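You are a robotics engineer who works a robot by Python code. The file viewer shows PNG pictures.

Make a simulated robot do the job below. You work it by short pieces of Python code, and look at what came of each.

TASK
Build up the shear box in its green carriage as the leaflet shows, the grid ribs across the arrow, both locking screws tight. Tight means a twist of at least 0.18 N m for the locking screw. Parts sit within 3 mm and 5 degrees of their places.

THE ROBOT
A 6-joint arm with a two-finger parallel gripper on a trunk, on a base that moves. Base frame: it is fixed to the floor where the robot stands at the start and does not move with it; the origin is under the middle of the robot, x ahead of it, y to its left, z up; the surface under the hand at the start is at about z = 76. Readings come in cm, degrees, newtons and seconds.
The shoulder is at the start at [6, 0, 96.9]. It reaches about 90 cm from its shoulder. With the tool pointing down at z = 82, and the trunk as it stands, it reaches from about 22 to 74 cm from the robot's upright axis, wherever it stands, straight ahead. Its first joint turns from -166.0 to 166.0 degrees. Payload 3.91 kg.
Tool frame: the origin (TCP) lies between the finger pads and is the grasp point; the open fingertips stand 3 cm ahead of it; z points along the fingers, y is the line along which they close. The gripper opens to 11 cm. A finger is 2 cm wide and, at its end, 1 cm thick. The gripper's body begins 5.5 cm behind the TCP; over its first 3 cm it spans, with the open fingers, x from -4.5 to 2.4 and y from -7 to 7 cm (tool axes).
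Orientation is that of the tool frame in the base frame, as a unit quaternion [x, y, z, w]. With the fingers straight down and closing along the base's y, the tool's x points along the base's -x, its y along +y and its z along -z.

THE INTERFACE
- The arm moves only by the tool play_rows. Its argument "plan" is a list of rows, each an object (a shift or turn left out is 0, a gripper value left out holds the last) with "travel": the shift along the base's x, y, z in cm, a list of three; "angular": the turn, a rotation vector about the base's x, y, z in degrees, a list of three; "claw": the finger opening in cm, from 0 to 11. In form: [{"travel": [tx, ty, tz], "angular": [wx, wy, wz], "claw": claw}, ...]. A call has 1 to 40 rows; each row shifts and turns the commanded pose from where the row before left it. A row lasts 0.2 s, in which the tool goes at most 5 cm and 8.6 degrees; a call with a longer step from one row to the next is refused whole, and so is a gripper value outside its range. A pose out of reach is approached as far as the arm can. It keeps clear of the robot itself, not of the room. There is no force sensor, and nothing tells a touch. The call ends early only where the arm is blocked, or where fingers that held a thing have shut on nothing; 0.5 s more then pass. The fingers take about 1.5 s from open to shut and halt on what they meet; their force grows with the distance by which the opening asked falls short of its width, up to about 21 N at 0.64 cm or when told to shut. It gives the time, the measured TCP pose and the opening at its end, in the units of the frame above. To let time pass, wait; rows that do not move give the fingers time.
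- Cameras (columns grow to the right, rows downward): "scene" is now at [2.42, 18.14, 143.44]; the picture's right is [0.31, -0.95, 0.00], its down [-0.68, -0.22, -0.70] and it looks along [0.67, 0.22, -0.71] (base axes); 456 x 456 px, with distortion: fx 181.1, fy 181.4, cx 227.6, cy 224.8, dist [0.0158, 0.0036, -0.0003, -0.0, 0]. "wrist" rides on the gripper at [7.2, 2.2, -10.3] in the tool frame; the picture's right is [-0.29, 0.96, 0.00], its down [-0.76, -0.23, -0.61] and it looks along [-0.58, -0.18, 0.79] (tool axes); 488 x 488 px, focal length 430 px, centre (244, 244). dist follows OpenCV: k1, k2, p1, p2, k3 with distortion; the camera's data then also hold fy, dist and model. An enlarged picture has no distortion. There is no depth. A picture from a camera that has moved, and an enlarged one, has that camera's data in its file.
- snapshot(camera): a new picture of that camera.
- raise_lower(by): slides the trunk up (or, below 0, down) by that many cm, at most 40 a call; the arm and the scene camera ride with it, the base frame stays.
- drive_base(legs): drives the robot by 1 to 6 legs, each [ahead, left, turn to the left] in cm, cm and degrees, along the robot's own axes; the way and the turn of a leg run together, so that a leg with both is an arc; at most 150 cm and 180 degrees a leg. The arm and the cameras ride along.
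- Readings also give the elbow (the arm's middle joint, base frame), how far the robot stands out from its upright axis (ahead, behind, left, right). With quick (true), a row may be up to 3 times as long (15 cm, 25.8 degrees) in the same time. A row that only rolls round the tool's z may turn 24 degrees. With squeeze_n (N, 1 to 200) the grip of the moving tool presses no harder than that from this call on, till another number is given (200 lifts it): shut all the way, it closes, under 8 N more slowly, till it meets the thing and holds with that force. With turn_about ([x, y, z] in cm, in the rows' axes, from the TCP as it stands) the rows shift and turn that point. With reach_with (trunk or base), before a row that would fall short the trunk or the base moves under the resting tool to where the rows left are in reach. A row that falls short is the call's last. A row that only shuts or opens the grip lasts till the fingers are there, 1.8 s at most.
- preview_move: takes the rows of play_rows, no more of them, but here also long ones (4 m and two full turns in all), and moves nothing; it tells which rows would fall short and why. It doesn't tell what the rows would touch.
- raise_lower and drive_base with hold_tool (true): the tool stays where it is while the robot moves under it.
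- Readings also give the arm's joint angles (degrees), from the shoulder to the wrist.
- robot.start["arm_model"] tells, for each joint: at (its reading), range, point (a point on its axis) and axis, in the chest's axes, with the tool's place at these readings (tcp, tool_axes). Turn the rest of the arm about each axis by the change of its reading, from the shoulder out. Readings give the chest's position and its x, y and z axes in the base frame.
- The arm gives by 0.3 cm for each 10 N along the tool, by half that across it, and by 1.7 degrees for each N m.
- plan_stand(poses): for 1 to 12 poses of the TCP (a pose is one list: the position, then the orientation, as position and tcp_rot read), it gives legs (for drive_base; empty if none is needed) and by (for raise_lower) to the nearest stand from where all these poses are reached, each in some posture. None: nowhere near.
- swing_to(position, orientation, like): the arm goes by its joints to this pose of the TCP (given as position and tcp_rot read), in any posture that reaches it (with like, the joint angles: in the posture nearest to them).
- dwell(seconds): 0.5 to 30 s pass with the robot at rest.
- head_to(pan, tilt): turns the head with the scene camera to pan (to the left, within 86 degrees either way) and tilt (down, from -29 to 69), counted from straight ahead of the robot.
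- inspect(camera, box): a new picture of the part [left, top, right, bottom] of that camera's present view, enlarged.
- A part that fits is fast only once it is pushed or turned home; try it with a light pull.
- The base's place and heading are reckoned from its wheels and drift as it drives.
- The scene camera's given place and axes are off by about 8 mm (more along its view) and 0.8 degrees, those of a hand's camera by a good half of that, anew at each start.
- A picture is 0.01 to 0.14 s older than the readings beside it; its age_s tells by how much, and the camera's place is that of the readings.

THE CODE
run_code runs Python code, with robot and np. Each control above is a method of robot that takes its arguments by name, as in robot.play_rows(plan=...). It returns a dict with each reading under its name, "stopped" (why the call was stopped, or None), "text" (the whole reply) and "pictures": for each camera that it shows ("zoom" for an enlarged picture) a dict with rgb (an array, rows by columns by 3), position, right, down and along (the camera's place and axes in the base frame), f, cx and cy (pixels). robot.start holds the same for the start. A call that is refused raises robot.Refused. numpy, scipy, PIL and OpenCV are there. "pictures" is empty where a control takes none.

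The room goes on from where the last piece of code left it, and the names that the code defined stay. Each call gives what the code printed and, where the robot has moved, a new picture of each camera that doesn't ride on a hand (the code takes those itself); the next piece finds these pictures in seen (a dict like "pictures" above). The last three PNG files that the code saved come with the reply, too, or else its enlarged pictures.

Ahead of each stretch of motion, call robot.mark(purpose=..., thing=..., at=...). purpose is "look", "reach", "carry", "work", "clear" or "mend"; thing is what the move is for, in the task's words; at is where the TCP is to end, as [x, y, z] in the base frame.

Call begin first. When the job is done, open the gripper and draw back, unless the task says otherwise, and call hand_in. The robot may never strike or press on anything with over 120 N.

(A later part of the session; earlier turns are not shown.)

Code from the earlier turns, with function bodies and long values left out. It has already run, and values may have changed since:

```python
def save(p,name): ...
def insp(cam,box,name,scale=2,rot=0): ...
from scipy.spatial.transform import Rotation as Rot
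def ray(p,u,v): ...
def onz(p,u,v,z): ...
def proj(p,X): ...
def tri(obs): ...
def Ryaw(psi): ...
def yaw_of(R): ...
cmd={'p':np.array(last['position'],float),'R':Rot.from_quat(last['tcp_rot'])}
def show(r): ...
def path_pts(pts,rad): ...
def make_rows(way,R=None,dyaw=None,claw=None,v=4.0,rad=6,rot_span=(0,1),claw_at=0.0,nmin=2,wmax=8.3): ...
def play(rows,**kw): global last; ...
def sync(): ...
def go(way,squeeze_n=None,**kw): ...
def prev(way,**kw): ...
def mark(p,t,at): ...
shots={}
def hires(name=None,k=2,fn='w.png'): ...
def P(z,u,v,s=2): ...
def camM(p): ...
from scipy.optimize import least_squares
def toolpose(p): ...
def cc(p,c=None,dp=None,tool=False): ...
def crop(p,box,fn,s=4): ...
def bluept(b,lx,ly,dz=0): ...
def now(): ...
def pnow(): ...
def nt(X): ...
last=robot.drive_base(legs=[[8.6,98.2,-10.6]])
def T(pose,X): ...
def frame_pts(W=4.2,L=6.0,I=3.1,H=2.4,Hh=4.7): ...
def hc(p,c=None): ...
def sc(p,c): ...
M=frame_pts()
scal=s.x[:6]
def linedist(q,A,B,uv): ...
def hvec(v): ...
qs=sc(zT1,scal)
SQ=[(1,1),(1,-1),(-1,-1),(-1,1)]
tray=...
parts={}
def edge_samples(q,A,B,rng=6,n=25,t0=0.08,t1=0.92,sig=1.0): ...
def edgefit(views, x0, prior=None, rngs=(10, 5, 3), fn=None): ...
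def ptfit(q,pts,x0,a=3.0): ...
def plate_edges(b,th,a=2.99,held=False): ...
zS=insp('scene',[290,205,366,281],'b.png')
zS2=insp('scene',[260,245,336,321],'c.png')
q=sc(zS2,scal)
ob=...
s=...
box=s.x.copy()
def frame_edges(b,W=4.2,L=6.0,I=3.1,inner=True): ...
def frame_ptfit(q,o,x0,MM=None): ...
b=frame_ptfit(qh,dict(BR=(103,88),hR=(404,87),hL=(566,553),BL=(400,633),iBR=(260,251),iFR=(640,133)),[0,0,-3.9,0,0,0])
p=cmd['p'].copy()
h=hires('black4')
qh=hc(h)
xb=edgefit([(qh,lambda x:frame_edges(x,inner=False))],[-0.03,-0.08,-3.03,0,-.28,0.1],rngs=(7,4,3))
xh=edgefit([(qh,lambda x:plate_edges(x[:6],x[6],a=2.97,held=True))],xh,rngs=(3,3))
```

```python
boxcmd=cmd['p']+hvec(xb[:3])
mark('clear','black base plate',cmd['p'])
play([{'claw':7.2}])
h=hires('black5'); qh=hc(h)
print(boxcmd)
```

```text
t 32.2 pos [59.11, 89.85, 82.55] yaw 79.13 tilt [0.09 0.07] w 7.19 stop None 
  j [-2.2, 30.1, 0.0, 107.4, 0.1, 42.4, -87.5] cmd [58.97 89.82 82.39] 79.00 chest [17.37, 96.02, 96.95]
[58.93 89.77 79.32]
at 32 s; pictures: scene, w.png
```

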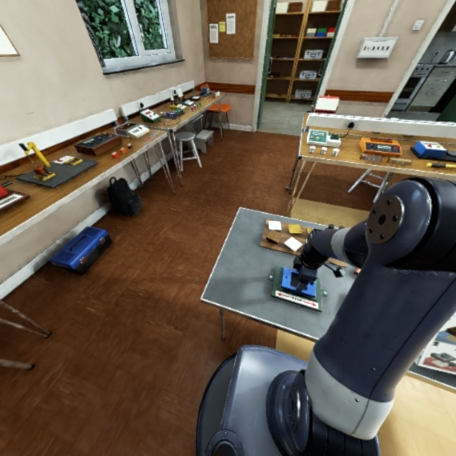

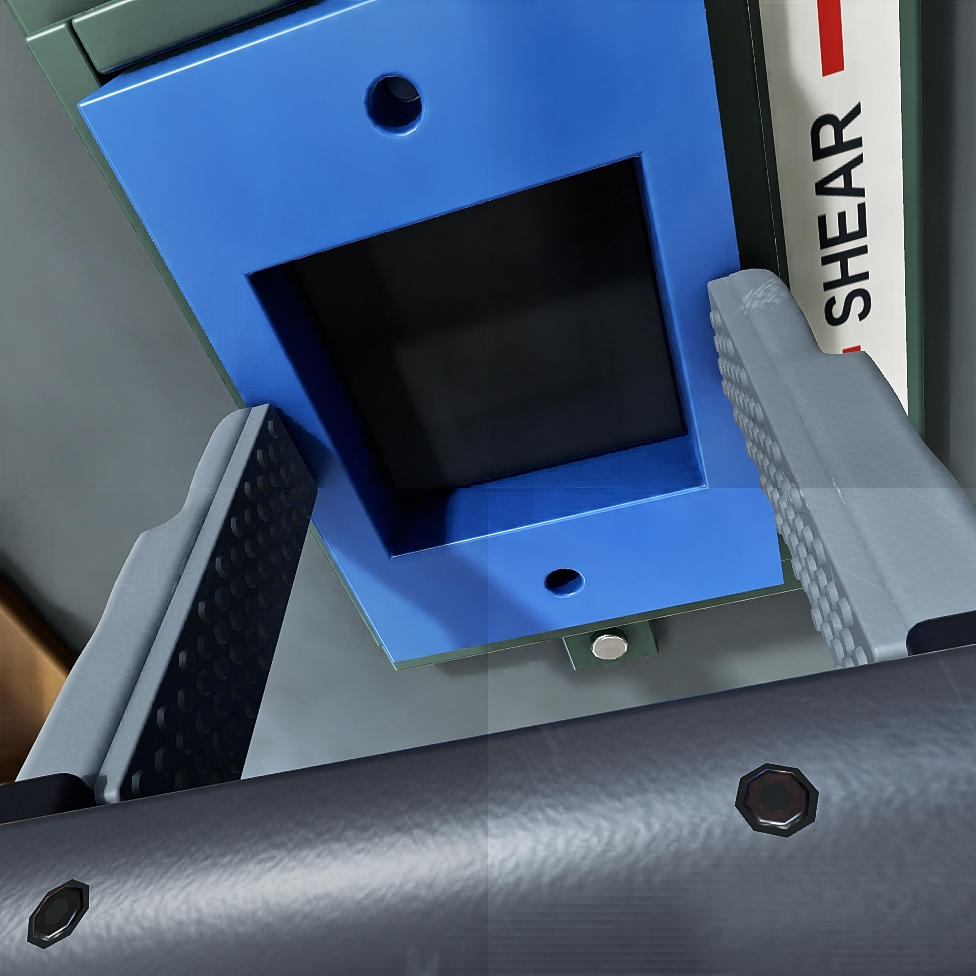

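```python
def depth_at(qh,xb,uv,side='L'):
    # depth below the frame's top at which a pixel meets the far (L) or back (B) inner wall
    o,d=ray(qh,*uv); R=Rot.from_euler('z',xb[3],degrees=True)*Rot.from_rotvec(np.radians([xb[4],xb[5],0]))
    o=R.inv().apply(o-xb[:3]); d=R.inv().apply(d); k=1 if side=='L' else 0
    return o+d*(3.0-o[k])/d[k]
print([depth_at(qh,xb,uv) for uv in [(680,430),(470,478)]])
for k,pts in tray.items():
    z={'soil':79.6,'pad':78.7,'black':78.4}.get(k,78.1)
    s=least_squares(lambda b:np.concatenate([proj(qs,T([b[0],b[1],z,b[2]],(b[3]*sx,b[3]*sy,0)))[0]*2-uv for (sx,sy),uv in zip(SQ,pts)]),[80,85,-10,3]); print(k,s.x); parts[k]=np.array([s.x[0],s.x[1],z,s.x[2]])
def reach(name,pt,yaw,hover=6.3,claw=7.2,up=3.0):
    p=cmd['p'].copy(); tg=np.array(pt[:3])+[-0.12,0.1,hover]
    mark('reach',name,np.array(pt[:3])+[0,0,2.6])
    zt=max(p[2]+up,tg[2]+1.5)
    go([[p[0],p[1],zt],[tg[0],tg[1],zt],tg],R=Ryaw(yaw),claw=claw,claw_at=0.25,rad=[2.5,2.5],rot_span=(0.08,0.95))
    pnow()
reach('porous stone',parts['stoneA'],parts['stoneA'][3]+90)
h=hires('stoneA0'); qh=hc(h)
x=edgefit([(qh,lambda x:plate_edges(np.r_[x[:4],0,0],x[4],a=2.97))],[0,0,-6.3,0,0.5],prior=lambda x:[(x[4]-0.5)/0.1],rngs=(12,5,3),fn='w.png')
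```

```text
[array([-2.89,  3.  , -1.79]), array([ 1.52,  3.  , -1.9 ])]
black [75.24 72.47 -5.19  2.99]
stoneA [ 78.56  89.03 -42.17   3.  ]
stoneB [89.63 96.88  1.46  3.04]
grid1 [88.68 87.05  4.    3.04]
soil [ 81.08  97.64 -27.71   2.96]
pad [78.22 80.49 -8.22  3.05]
t 35.1 pos [78.61, 89.11, 84.58] yaw 47.90 tilt [-0.1  -0.05] w 7.22 stop None 
  j [-4.4, 51.0, 0.0, 64.3, 0.0, 64.7, -54.0] cmd [78.44 89.13 84.4 ] 47.83 chest [17.61, 96.01, 96.99]
cam-tcp [78.59 88.99 84.54] yaw 47.90 tilt [-0.06 -0.1 ] minus cmd [ 0.15 -0.14  0.14]
edgefit [-0.178 -0.22  -6.044 -0.403  0.476] med res 0.03 n 126
at 35 s; pictures: scene, w.png
```

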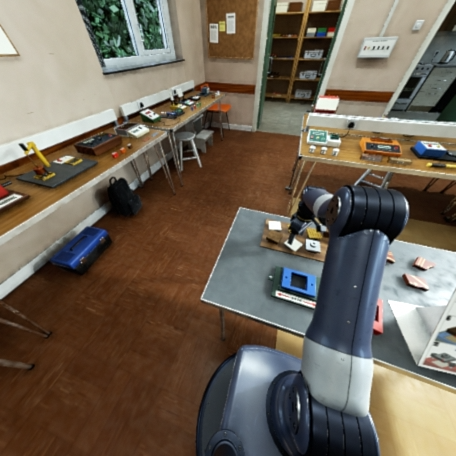

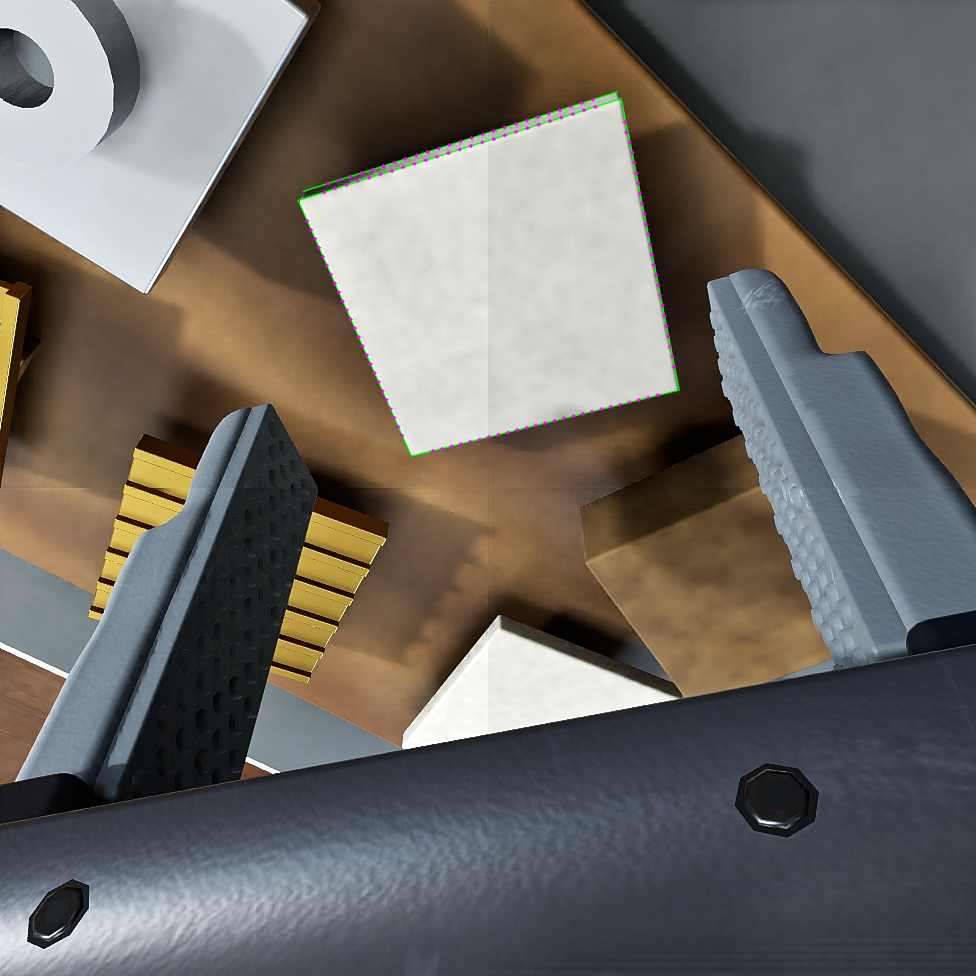

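```python
x=edgefit([(qh,lambda x:plate_edges(np.r_[x[:4],0,0],x[4],a=2.985))],x,rngs=(3,))
def descend(x,overlap):
    p=cmd['p'].copy(); dz=x[2]+3-overlap
    go([p+hvec([x[0],x[1],dz*0.6]),p+hvec([x[0],x[1],dz])],R=Ryaw(yaw_of(cmd['R'])+x[3]),v=1.5,rad=1)
descend(x,0.38)
h=hires('stoneA1'); qh=hc(h)
x=edgefit([(qh,lambda x:plate_edges(np.r_[x[:4],0,0],x[4],a=2.985))],[0,0,-2.6,0,0.5],prior=lambda x:[(x[4]-0.5)/0.1],rngs=(6,4,3),fn='w.png')
```

```text
edgefit [-0.168 -0.184 -6.123 -0.398  0.478] med res 0.12 n 123
t 36.3 pos [78.36, 89.03, 81.1] yaw 47.39 tilt [ 0.26 -0.01] w 7.22 stop None 
  j [-4.3, 53.5, 0.0, 66.5, 0.1, 59.6, -53.7] cmd [78.19 89.1  80.9 ] 47.43 chest [17.61, 96.01, 96.99]
edgefit [-0.023  0.084 -2.694  0.134  0.479] med res 0.34 n 121
at 36 s; pictures: scene, w.png
```

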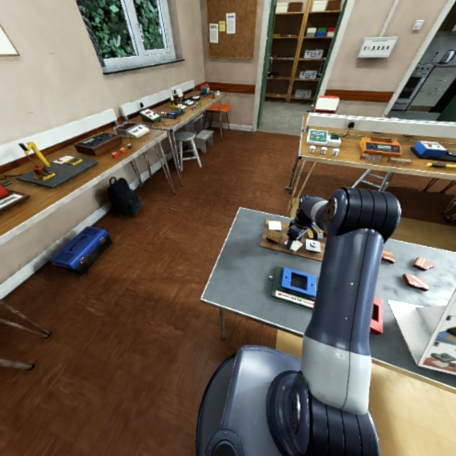

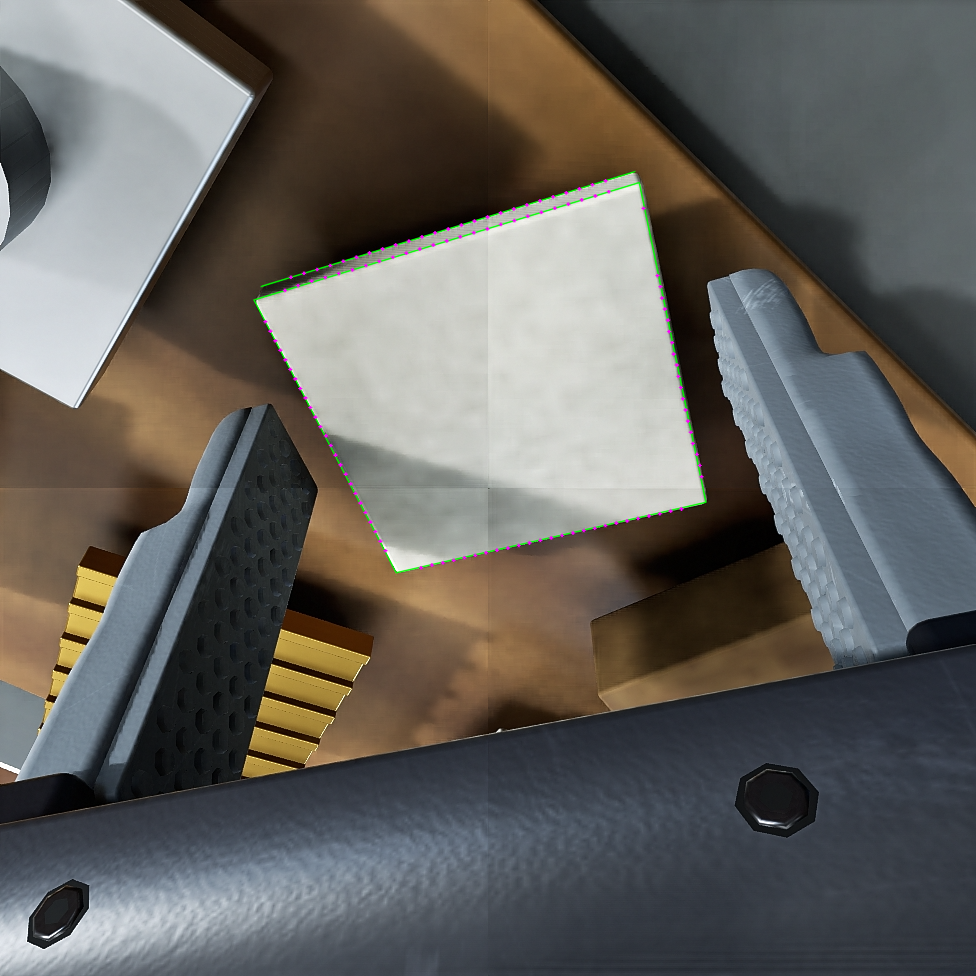

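```python
play([{'travel':[0,0,-0.06],'claw':0},{},{},{}],squeeze_n=10)
h=hires('stoneA2',fn=None); qh=hc(h)
def heldfit(qh,x0,a,fn=None,rngs=(6,4,3)):
    th=x0[6]
    return edgefit([(qh,lambda x:plate_edges(x[:6],x[6],a=a,held=True))],x0,prior=lambda x:[(x[6]-th)/0.05,x[3]/0.2,x[5]/0.3],rngs=rngs,fn=fn)
xh=heldfit(qh,[0,0.08,-2.6,0,0,0,0.48],2.97)
def carry(name,tg,yaw,up=4.5,over=3.0,end=-0.8):
    p=cmd['p'].copy(); tg=np.array(tg,float); zt=max(p[2]+up,tg[2]+over)
    mark('carry',name,tg+[0,0,end])
    go([[p[0],p[1],zt],[tg[0],tg[1],zt],tg],R=Ryaw(yaw),rad=[2.5,2.5],v=3.5,rot_span=(0.1,0.92))
if 5.6<last['width']<6.3:
    carry('porous stone',boxcmd+[0,-0.08,3.8],79.0)
    h=hires('stoneA3'); qh=hc(h)
    xb=edgefit([(qh,lambda x:frame_edges(x))],[0,0.08,-3.8,0,-.28,0.1],rngs=(10,4,3),fn='w.png')
    xh=heldfit(qh,xh,2.97)
```

```text
t 38.1 pos [78.27, 89.11, 80.91] yaw 47.39 tilt [ 0.05 -0.1 ] w 5.94 stop None 
  j [-4.4, 53.6, 0.0, 66.3, -0.1, 59.9, -53.5] cmd [78.19 89.1  80.84] 47.43 chest [17.61, 96.01, 96.99]
edgefit [-0.028  0.016 -2.542  0.008 -0.123 -0.062  0.462] med res 0.26 n 164
t 41.2 pos [58.96, 89.58, 83.26] yaw 79.13 tilt [ 0.23 -0.1 ] w 5.94 stop None 
  j [-2.0, 29.1, 0.0, 107.5, -0.2, 43.1, -87.5] cmd [58.93 89.69 83.12] 79.00 chest [17.56, 96.01, 96.99]
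edgefit [ 0.021  0.096 -3.709 -0.156 -0.004  0.329] med res 0.13 n 123
edgefit [-0.025  0.014 -2.546  0.003 -0.096  0.026  0.464] med res 0.25 n 177
at 41 s; pictures: scene, w.png
```

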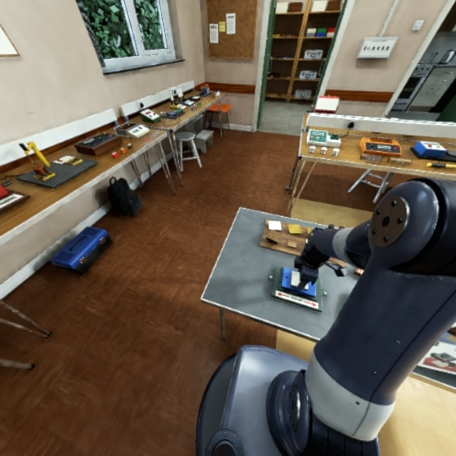

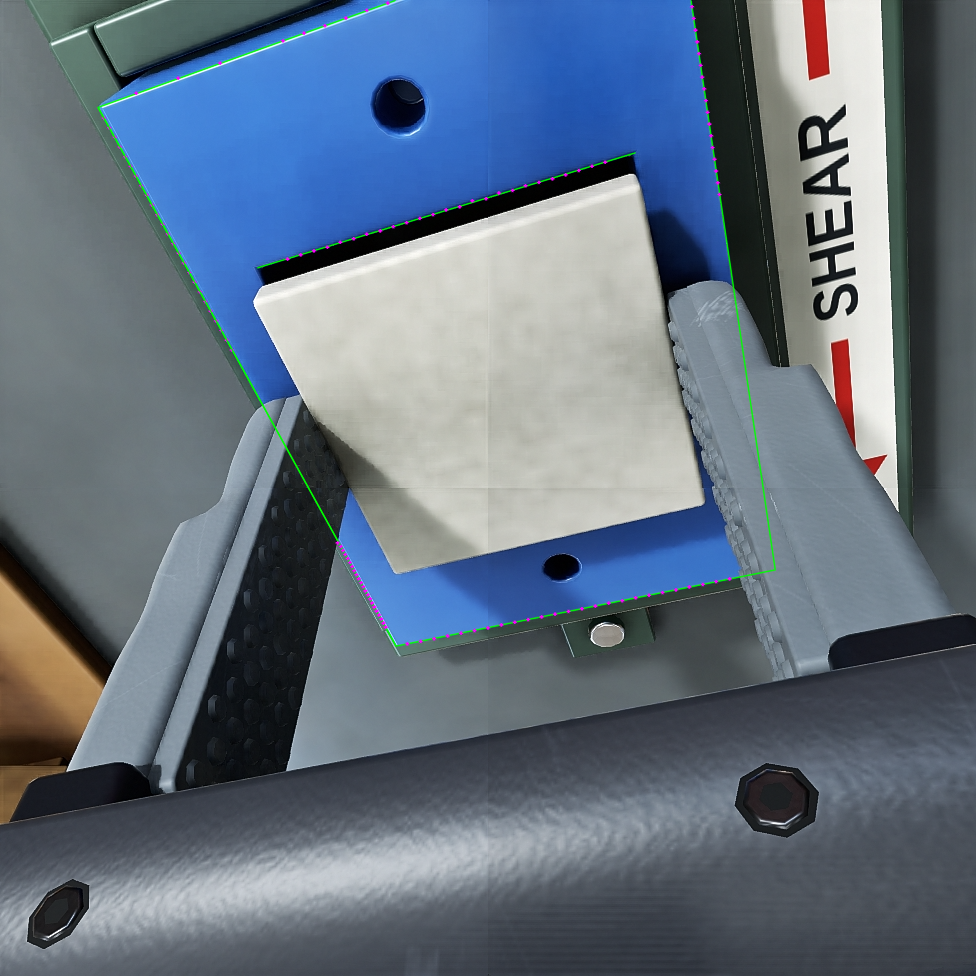

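```python
def settle(dx,dy,dz,dyaw=0,v=0.4,first=0.5):
    p=cmd['p'].copy()
    go([p+hvec([dx,dy,dz*first]),p+hvec([dx,dy,dz])],R=Ryaw(yaw_of(cmd['R'])+dyaw),v=v,rad=0.2,rot_span=(0,max(first,0.3)))
settle(0.045,0.06,-0.69,-0.15)
h=hires('stoneA4'); qh=hc(h)
xb=edgefit([(qh,lambda x:frame_edges(x,inner=False))],[-0.03,0.03,-3.03,0,0,0.3],rngs=(7,4,3))
xh=heldfit(qh,xh,2.97,rngs=(3,3))
```

```text
t 41.9 pos [58.98, 89.74, 82.55] yaw 79.13 tilt [ 0.23 -0.1 ] w 5.94 stop None 
  j [-2.2, 29.9, 0.0, 107.6, -0.2, 42.1, -87.3] cmd [58.98 89.74 82.43] 78.85 chest [17.56, 96.01, 96.99]
edgefit [-0.054 -0.01  -3.155 -0.161  0.054  0.28 ] med res 0.04 n 99
edgefit [-0.028  0.013 -2.544  0.018 -0.138  0.019  0.463] med res 0.24 n 178
at 42 s; pictures: scene, w.png
```

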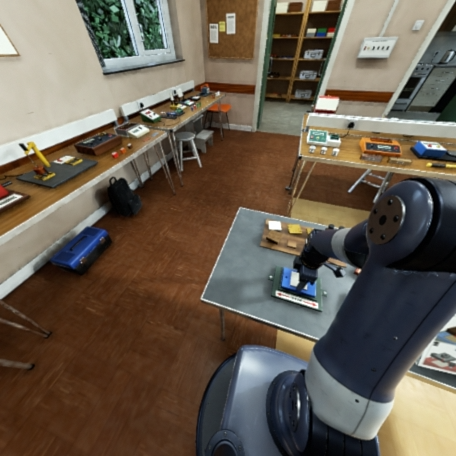

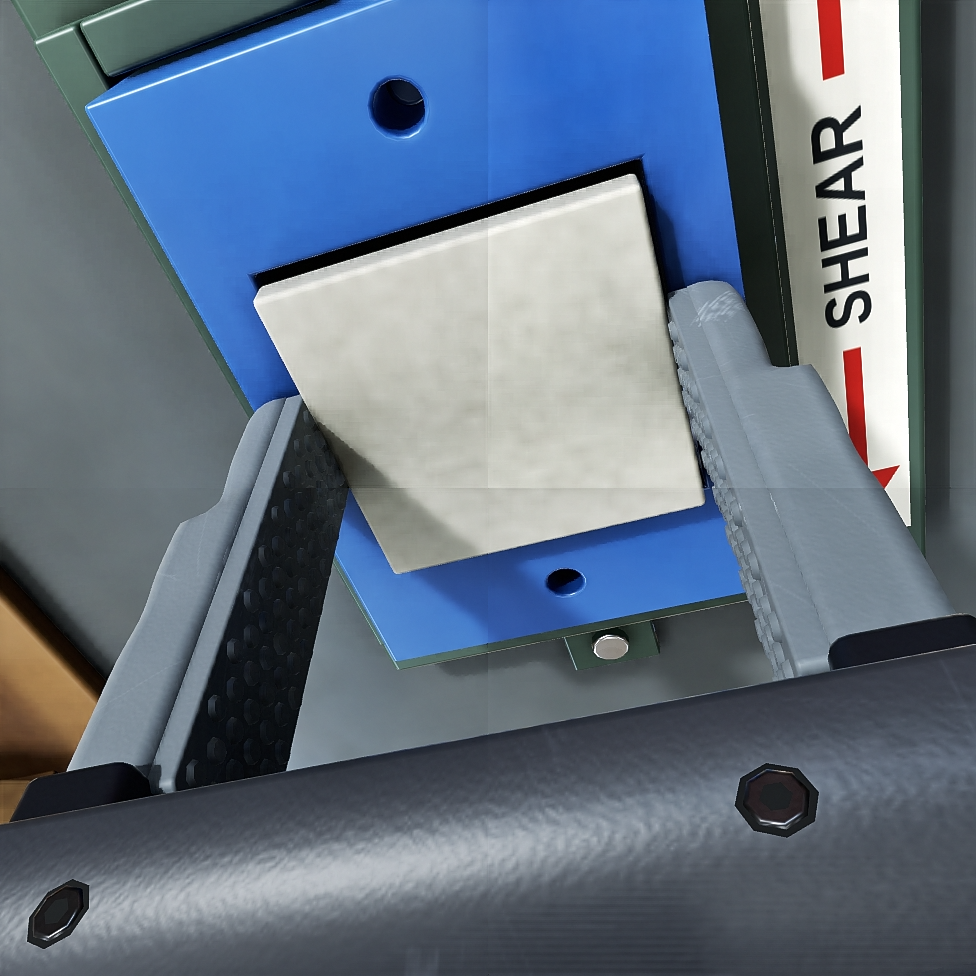

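```python
play([{'travel':list(hvec([-0.02,-0.03,-0.11]))},{}])
mark('clear','porous stone',cmd['p'])
play([{'claw':7.2}])
h=hires('stoneA5'); qh=hc(h)
xb=edgefit([(qh,lambda x:frame_edges(x))],xb,rngs=(7,4,3))
```

```text
t 42.4 pos [58.97, 89.74, 82.54] yaw 79.13 tilt [ 0.23 -0.1 ] w 5.94 stop None 
  j [-2.1, 30.0, 0.0, 107.6, -0.1, 42.1, -87.3] cmd [58.96 89.71 82.32] 78.85 chest [17.56, 96.01, 97.0]
t 43.0 pos [58.94, 89.73, 82.52] yaw 78.55 tilt [ 0.07 -0.09] w 7.22 stop None 
  j [-2.1, 30.0, 0.0, 107.5, -0.1, 42.3, -86.9] cmd [58.96 89.71 82.32] 78.85 chest [17.42, 95.94, 96.99]
edgefit [ 0.048 -0.085 -2.911  0.436 -0.542  3.802] med res 0.13 n 92
at 43 s; pictures: scene, w.png
```

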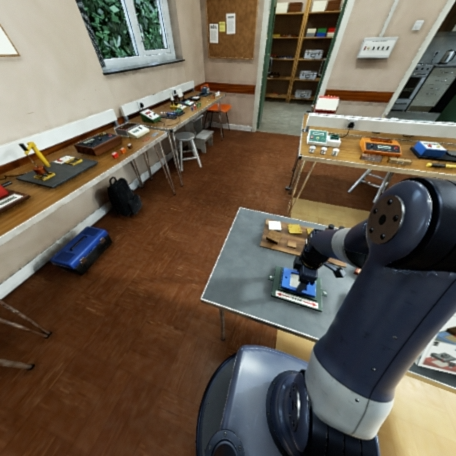

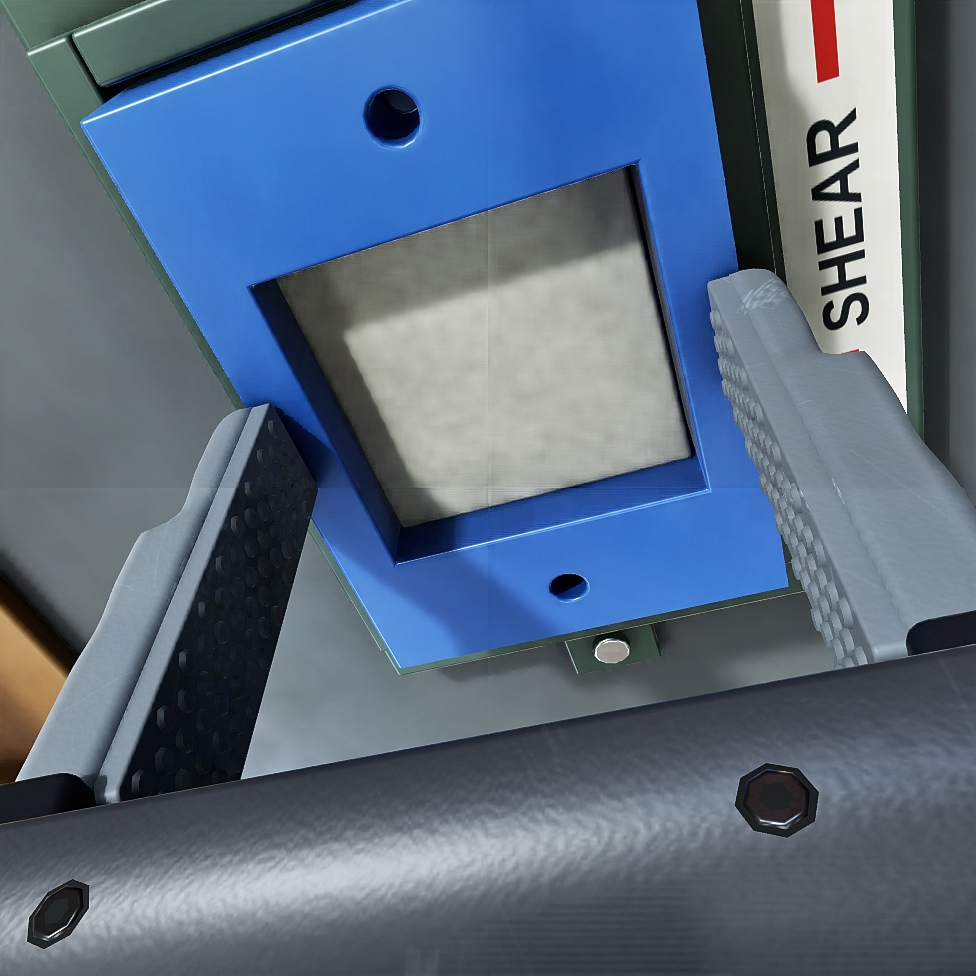

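```python
xb=frame_ptfit(qh,dict(BR=(81,123),hR=(392,117),hL=(569,587),BL=(400,667),iBR=(249,286),iFR=(638,161),iBL=(396,564),iFL=(709,489),FL=(788,586)),[0,0,-3.1,0,0,0])
boxcmd=cmd['p']+hvec(xb[:3]); print(boxcmd,yaw_of(cmd['R'])+xb[3],[depth_at(qh,xb,uv) for uv in [(690,457),(403,527)]])
q=sc(zS,scal); pts=[(200,281),(346,284),(392,397),(237,393)]
s=least_squares(lambda b:np.concatenate([proj(q,T([b[0],b[1],78.1,b[2]],(b[3]*sx,b[3]*sy,0)))[0]*2-uv for (sx,sy),uv in zip(SQ,pts)]),[80,85,-10,3]); print(s.x); parts['grid2']=np.array([s.x[0],s.x[1],78.1,s.x[2]])
prev([cmd['p']+[0,0,3.5],[88.6,87.1,86],[88.6,87.1,84.4],[88.6,87.1,80.6]],R=Ryaw(4))
reach('lower grid plate',parts['grid1'],4.0)
h=hires('grid10'); qh=hc(h)
```

```text
frame pts [-0.    0.08 -3.13  0.79  0.26  0.22] 4.28
[58.97 89.79 79.19] 79.63953633915736 [array([-2.92,  3.  , -0.97]), array([ 3.02,  3.  , -0.99])]
[86.63 78.11  4.67  3.05]
12 every row is in reach
t 46.3 pos [88.67, 86.97, 84.57] yaw 4.13 tilt [-0.11 -0.12] w 7.24 stop None 
  j [-3.6, 69.1, 0.0, 28.9, -0.1, 82.0, -11.0] cmd [88.56 87.15 84.4 ] 4.00 chest [17.5, 96.07, 96.92]
cam-tcp [88.66 87.04 84.31] yaw 4.10 tilt [-0.16 -0.07] minus cmd [ 0.1  -0.11 -0.09]
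at 46 s; pictures: scene, w.png
```

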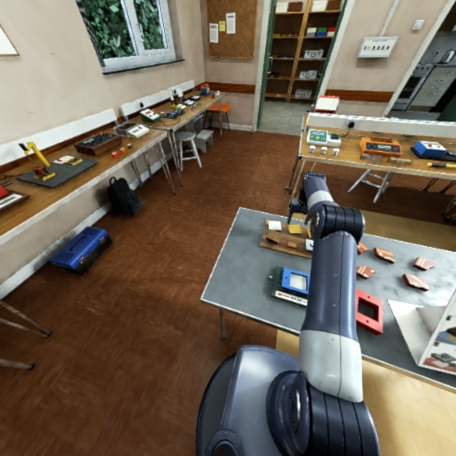

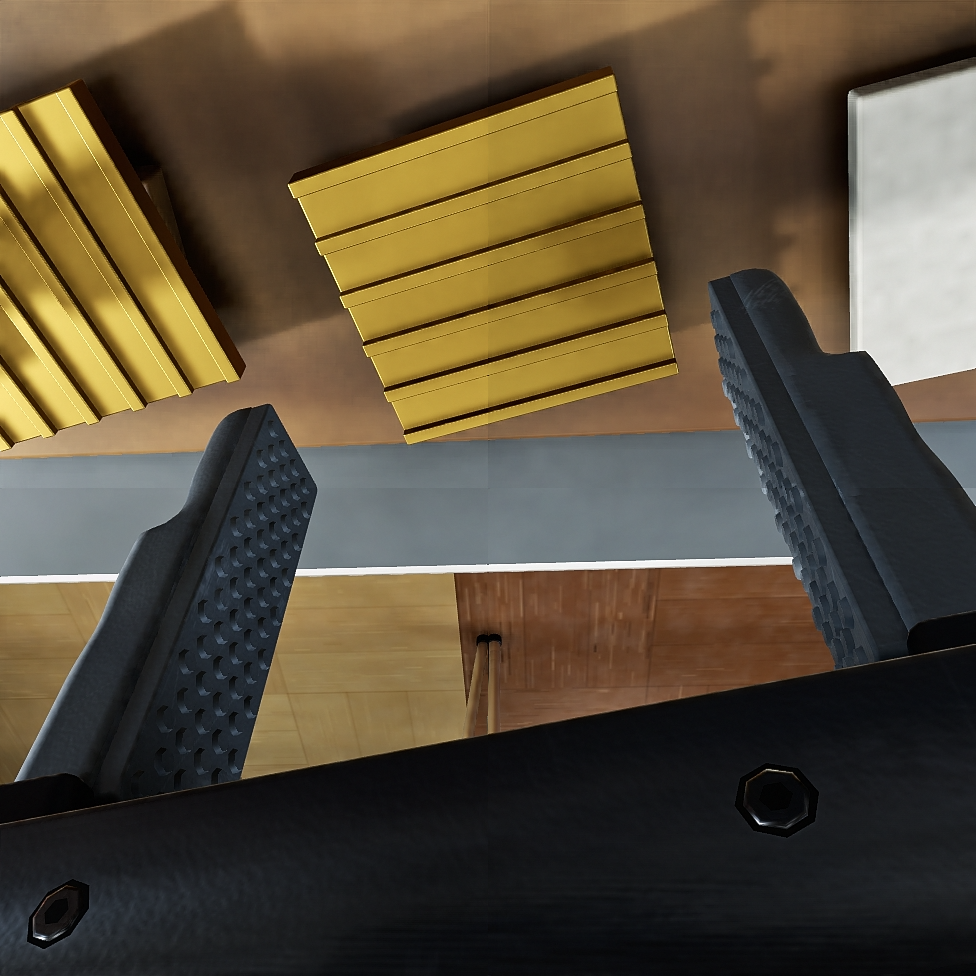

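```python
b=ptfit(qh,[(408,444),(288,183),(613,74),(678,372)],[0,0,-6.3,0],a=3.0)
def grid_edges(b,th,a=3.0,held=False,rib=0.15):
    c=lambda x,y,z=0: T(b,(x,y,z))
    E=[(c(a,a),c(-a,a)),(c(a,-a,-th),c(-a,-a,-th)),(c(a,-a),c(-a,-a))]
    for sx in (1,-1):
        for i in ((0,4) if held else range(5)):
            y0=-a+0.25+i*1.15
            E.append((c(sx*a,y0,-rib),c(sx*a,y0+0.9,-rib),0.25,0.8))
    return E
x=edgefit([(qh,lambda x:grid_edges(np.r_[x[:4],0,0],x[4]))],np.r_[b,0.5],prior=lambda x:[(x[4]-0.5)/0.1],rngs=(4,3))
descend(x,0.36)
h=hires('grid11'); qh=hc(h)
x=edgefit([(qh,lambda x:grid_edges(np.r_[x[:4],0,0],x[4]))],[0,0,-2.65,0,0.5],prior=lambda x:[(x[4]-0.5)/0.1],rngs=(7,4,3),fn='w.png')
```

```text
ptfit [-0.16 -0.53 -6.21  0.46] 0.44
edgefit [-0.162 -0.523 -6.17   0.515  0.639] med res 0.05 n 326
t 48.0 pos [88.1, 87.16, 80.92] yaw 4.70 tilt [-0.22 -0.12] w 7.24 stop None 
  j [-3.7, 69.9, 0.0, 33.4, -0.1, 76.7, -11.5] cmd [88.03 87.27 80.87] 4.51 chest [17.5, 96.07, 96.92]
edgefit [ 0.051  0.107 -2.652 -0.029  0.609] med res 0.03 n 326
at 48 s; pictures: scene, w.png
```

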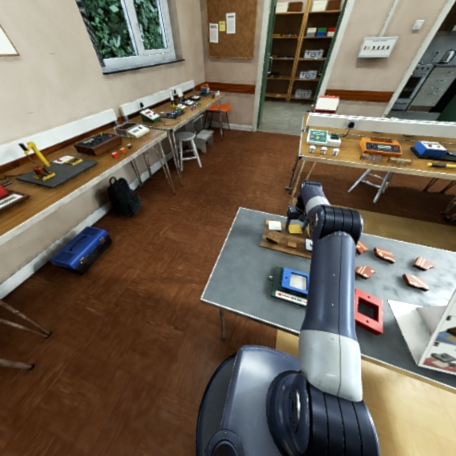

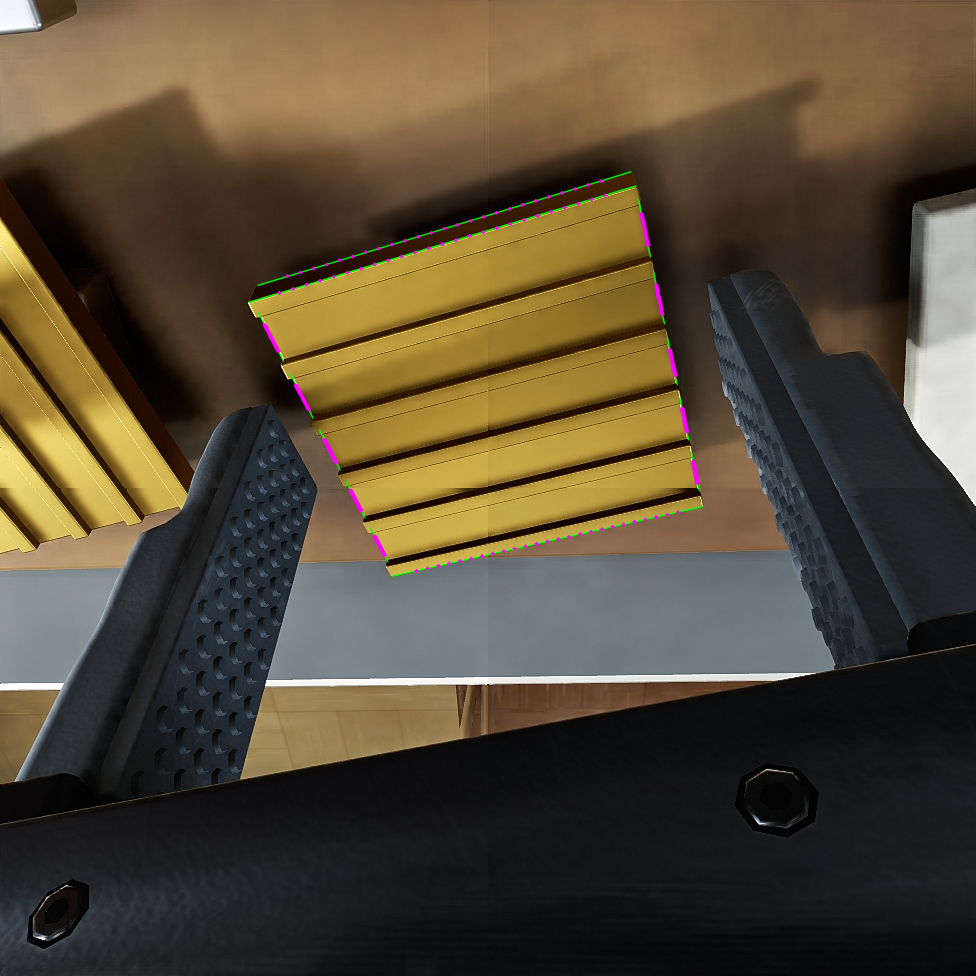

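```python
play([{'travel':[0,0,-0.07],'claw':0},{}],squeeze_n=12)
h=hires('grid12',fn=None); qh=hc(h)
def heldgrid(qh,x0,fn=None,rngs=(6,4,3)):
    return edgefit([(qh,lambda x:grid_edges(x[:6],x[6],held=True))],x0,prior=lambda x:[(x[6]-0.6)/0.05,x[3]/0.2,x[5]/0.3],rngs=rngs,fn=fn)
xh=heldgrid(qh,[0,0.1,-2.6,0,0,0,0.6])
if 5.6<last['width']<6.1:
    carry('lower grid plate',boxcmd+[0,-0.1,3.9],79.3)
    h=hires('grid13'); qh=hc(h)
    xb=edgefit([(qh,lambda x:frame_edges(x))],[0,0.08,-3.8,0,0,0.2],rngs=(10,4,3),fn='w.png')
    xh=heldgrid(qh,xh)
```

```text
t 49.4 pos [88.07, 87.18, 80.84] yaw 4.70 tilt [ 0.23 -0.11] w 5.97 stop None 
  j [-3.6, 69.7, 0.0, 34.1, -0.1, 76.0, -11.5] cmd [88.03 87.27 80.8 ] 4.51 chest [17.51, 96.07, 96.92]
edgefit [-0.007  0.164 -2.601 -0.007 -0.456  0.087  0.605] med res 0.04 n 178
t 53.3 pos [59.02, 89.52, 83.25] yaw 79.29 tilt [0.25 0.06] w 5.97 stop None 
  j [-1.8, 29.1, 0.0, 107.5, 0.2, 43.0, -88.2] cmd [58.97 89.69 83.09] 79.30 chest [17.39, 96.06, 96.97]
edgefit [-0.041  0.13  -3.684 -0.032 -0.123  0.221] med res 0.21 n 131
edgefit [-0.031  0.131 -2.564 -0.243 -0.422 -0.153  0.561] med res 0.29 n 178
at 53 s; pictures: scene, w.png
```

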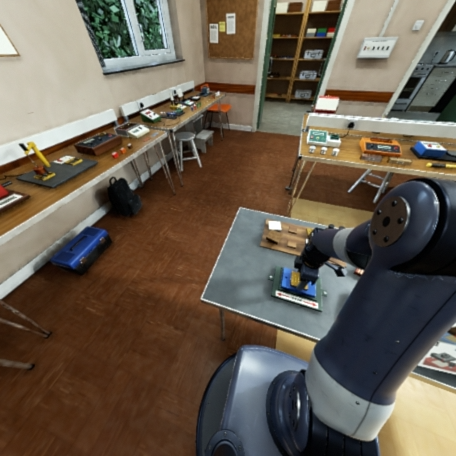

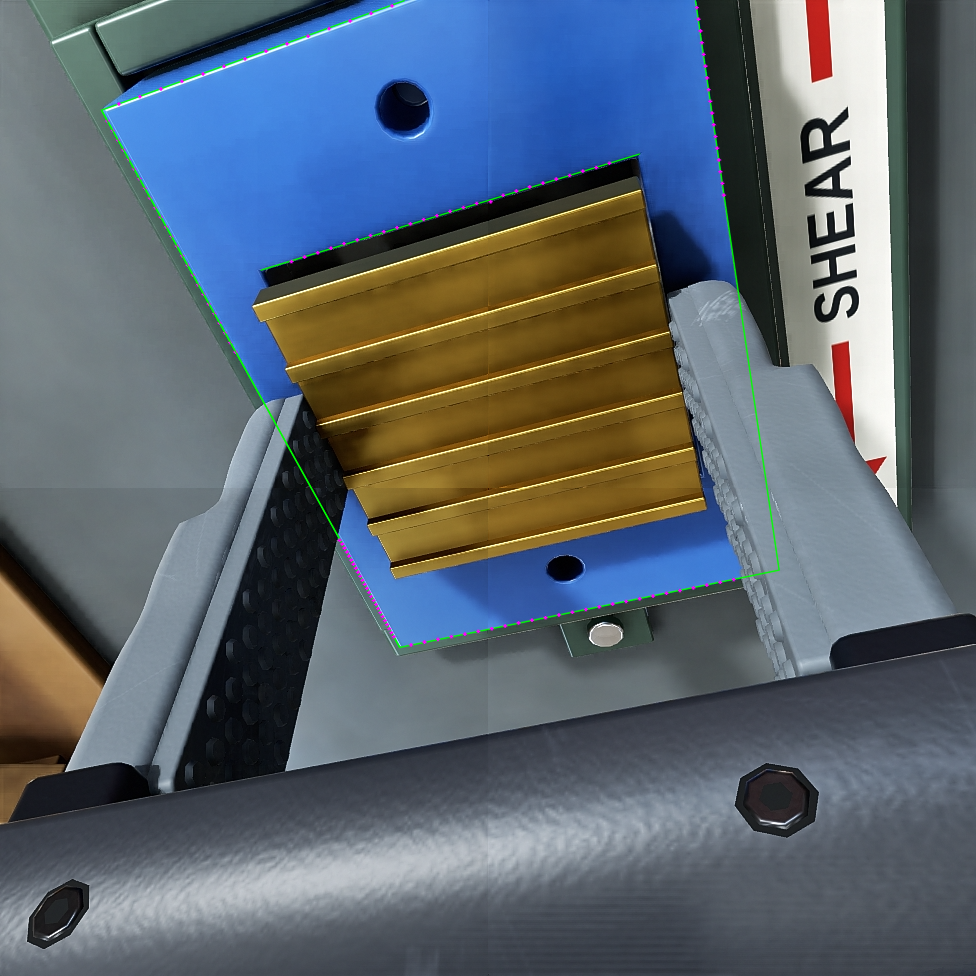

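```python
settle(-0.02,-0.02,-0.54)
h=hires('grid14',fn='a.png'); qh=hc(h)
xb=edgefit([(qh,lambda x:frame_edges(x,inner=False))],[-0.02,0.14,-3.17,0,-0.1,0.2],rngs=(7,4,3))
if abs(xb[0]+0.02)<0.06 and abs(xb[1]-0.15)<0.06:
    mark('clear','lower grid plate',cmd['p'])
    play([{'claw':7.2}])
    h=hires('grid15'); qh=hc(h)
    xb=edgefit([(qh,lambda x:frame_edges(x))],xb,rngs=(7,4,3))
```

```text
t 54.1 pos [59.0, 89.48, 82.75] yaw 79.29 tilt [0.25 0.06] w 5.97 stop None 
  j [-1.9, 29.7, 0.0, 107.6, 0.2, 42.3, -88.1] cmd [58.95 89.67 82.55] 79.30 chest [17.39, 96.06, 96.97]
edgefit [-0.026  0.154 -3.209 -0.056 -0.22   0.277] med res 0.01 n 108
t 54.7 pos [58.96, 89.5, 82.71] yaw 79.29 tilt [0.25 0.06] w 7.17 stop None 
  j [-1.9, 29.8, 0.0, 107.7, 0.1, 42.2, -88.1] cmd [58.95 89.67 82.55] 79.30 chest [17.38, 96.06, 96.97]
edgefit [-0.025  0.124 -3.153 -0.089 -0.238  0.354] med res 0.24 n 131
at 55 s; pictures: scene, a.png, w.png
```

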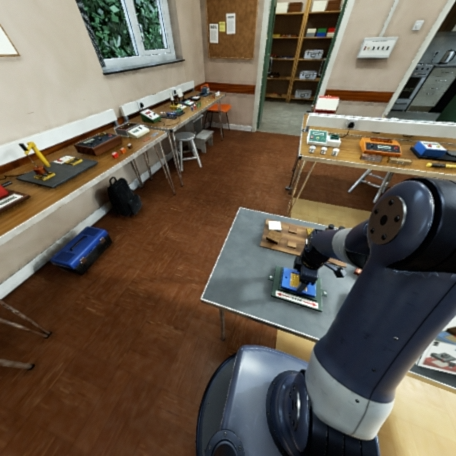

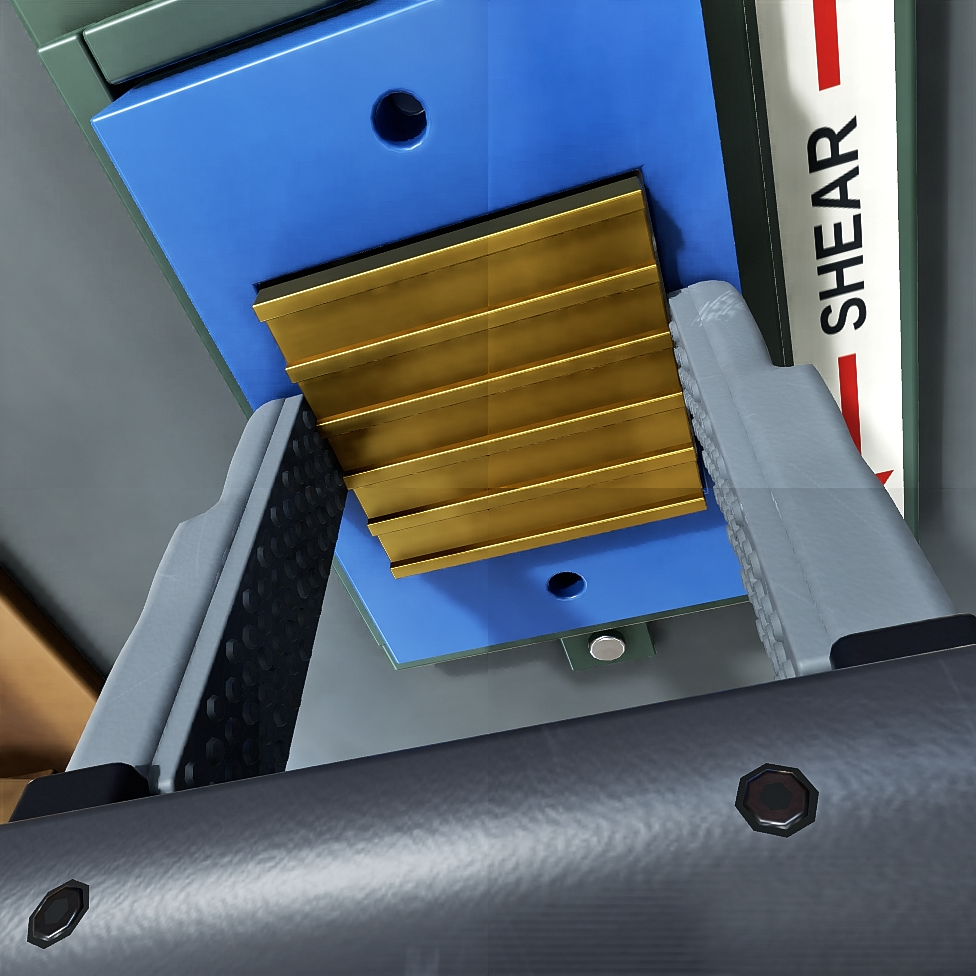

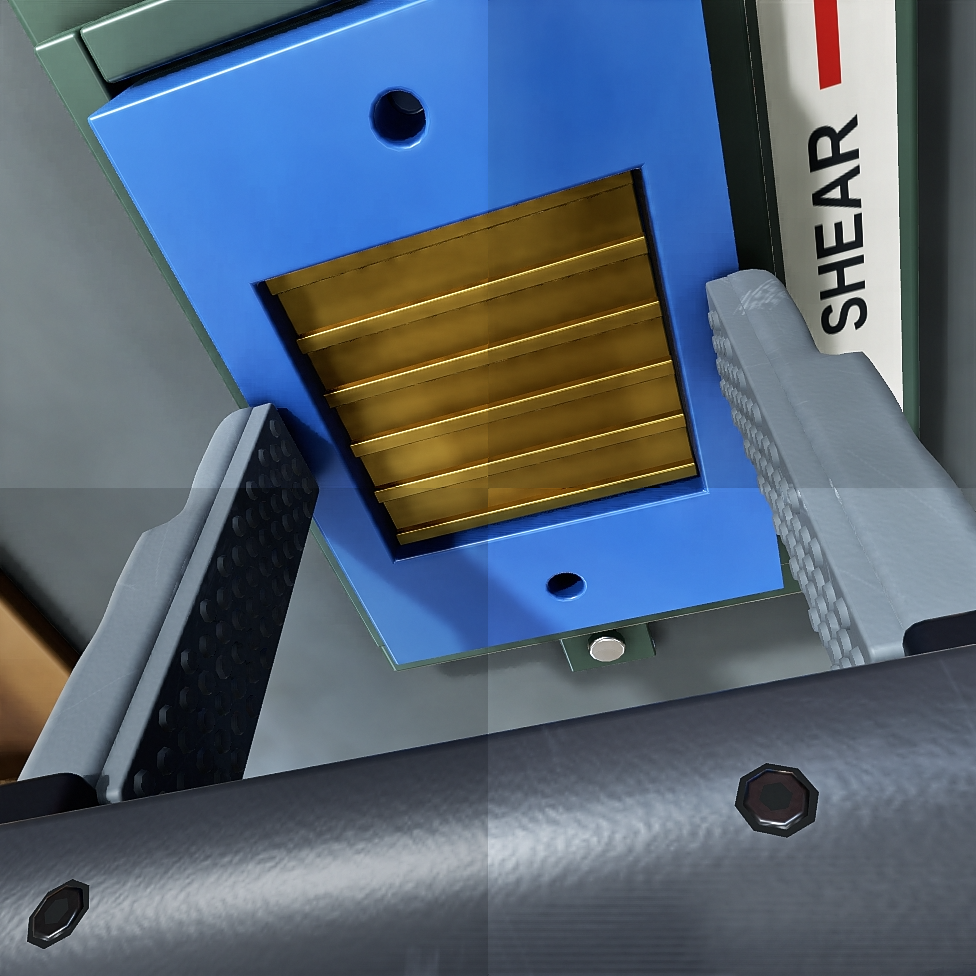

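```python
boxcmd=cmd['p']+hvec(xb[:3]); print(boxcmd,[depth_at(qh,xb,uv) for uv in [(695,475),(400,545)]])
reach('soil specimen',[80.9,97.65,79.6],62.3)
h=hires('soil0'); qh=hc(h)
zS3=insp('scene',[260,245,336,321],'a.png')
```

```text
[58.94 89.8  79.4 ] [array([-2.95,  3.  , -0.47]), array([ 3.  ,  3.  , -0.37])]
t 57.7 pos [80.97, 97.85, 86.01] yaw 62.10 tilt [-0.08 -0.31] w 7.17 stop None 
  j [-13.4, 52.9, 0.0, 57.8, -0.2, 69.2, -59.2] cmd [80.78 97.75 85.9 ] 62.30 chest [17.43, 96.08, 96.97]
cam-tcp [80.78 97.78 85.91] yaw 62.12 tilt [-0.06 -0.19] minus cmd [0.   0.03 0.01]
at 58 s; pictures: scene, w.png, a.png
```

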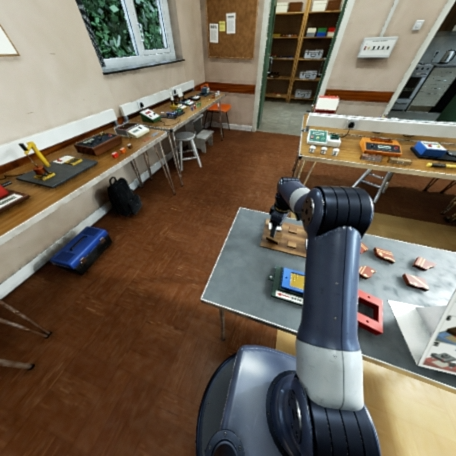

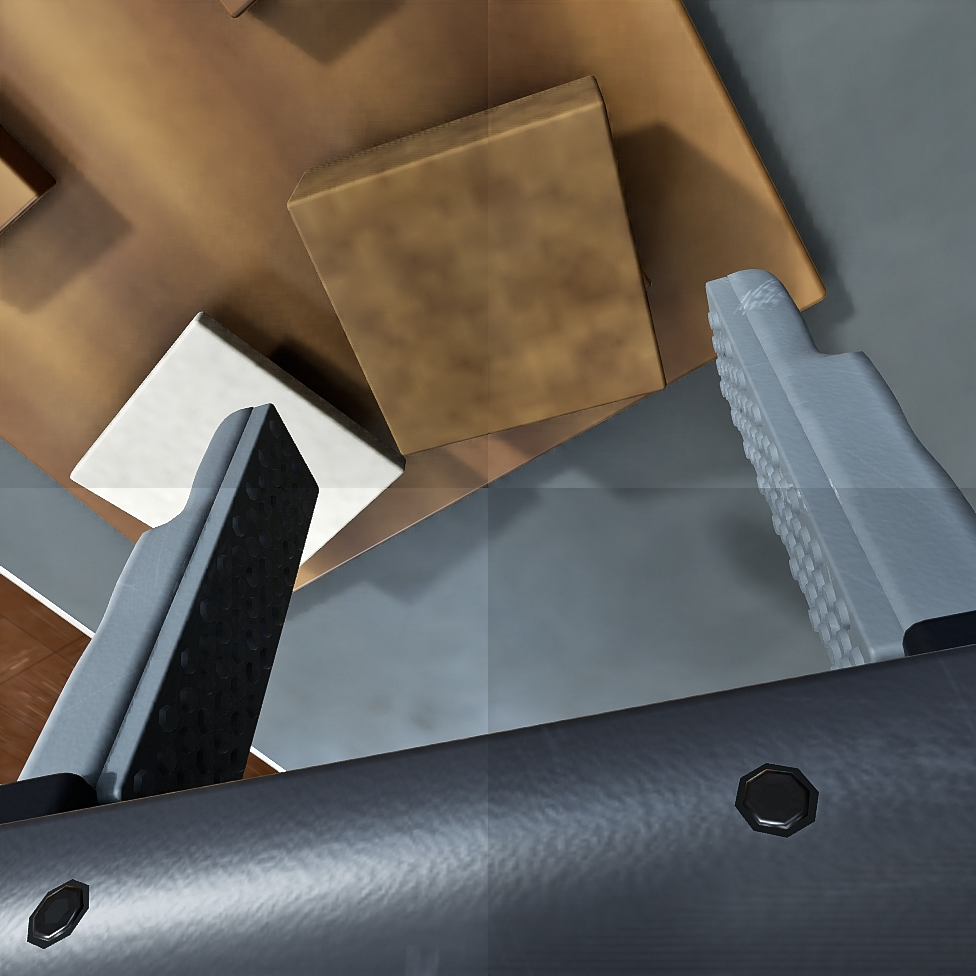

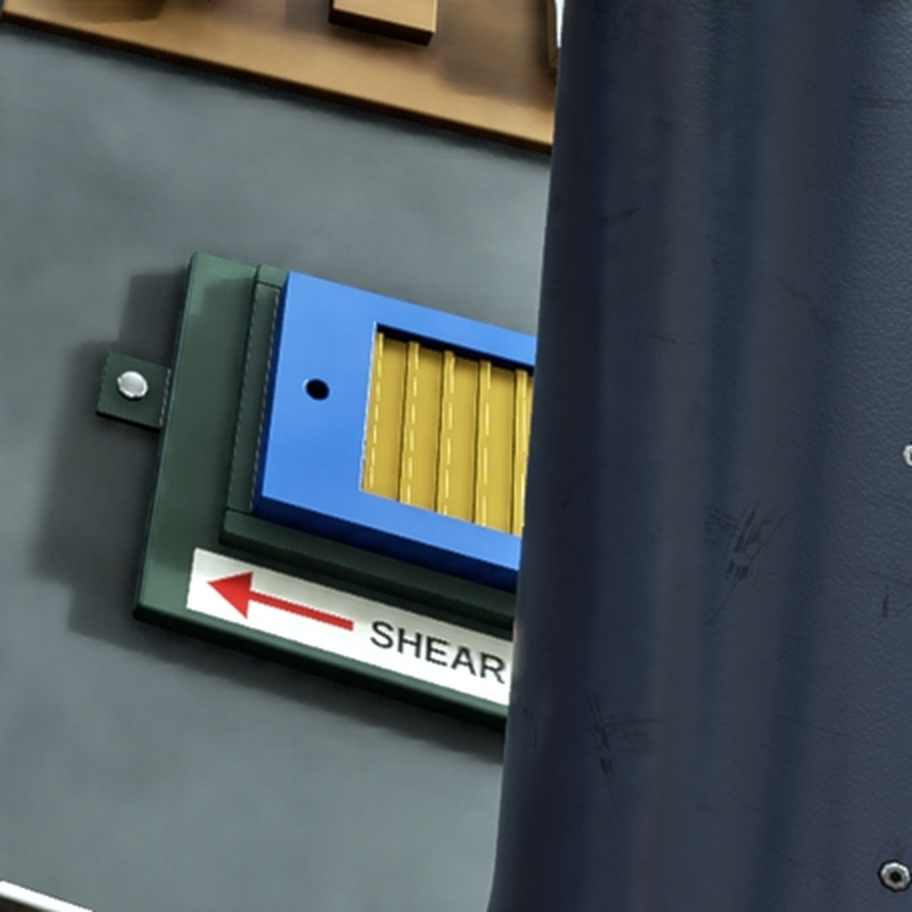

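```python
b=ptfit(qh,[(403,455),(287,206),(603,96),(666,387)],[0,0,-6.3,0],a=2.97)
def sil_edges(b,th,a=2.97,held=False):
    E=plate_edges(b,th,a,held); return E[:2]+E[3:]
x=edgefit([(qh,lambda x:plate_edges(np.r_[x[:4],0,0],x[4],a=2.97))],np.r_[b,2.0],prior=lambda x:[(x[4]-2.0)/0.3],rngs=(4,3),fn='a.png')
descend(x,1.05)
h=hires('soil1'); qh=hc(h)
x=edgefit([(qh,lambda x:plate_edges(np.r_[x[:4],0,0],x[4],a=2.97))],[0,0,-1.95,0,x[4]],prior=lambda x:[(x[4]-2.0)/0.3],rngs=(8,4,3),fn='w.png')
```

```text
ptfit [ 0.07 -0.23 -6.21  0.47] 8.24
edgefit [ 0.118 -0.211 -6.243  0.163  1.907] med res 0.06 n 124
t 59.1 pos [80.9, 97.37, 81.75] yaw 62.26 tilt [ 0.06 -0.1 ] w 7.17 stop None 
  j [-13.0, 56.3, 0.0, 59.6, -0.2, 64.1, -59.5] cmd [80.79 97.51 81.61] 62.46 chest [17.44, 96.08, 96.97]
edgefit [ 0.039  0.099 -2.011  0.139  1.885] med res 0.38 n 122
at 59 s; pictures: scene, a.png, w.png
```

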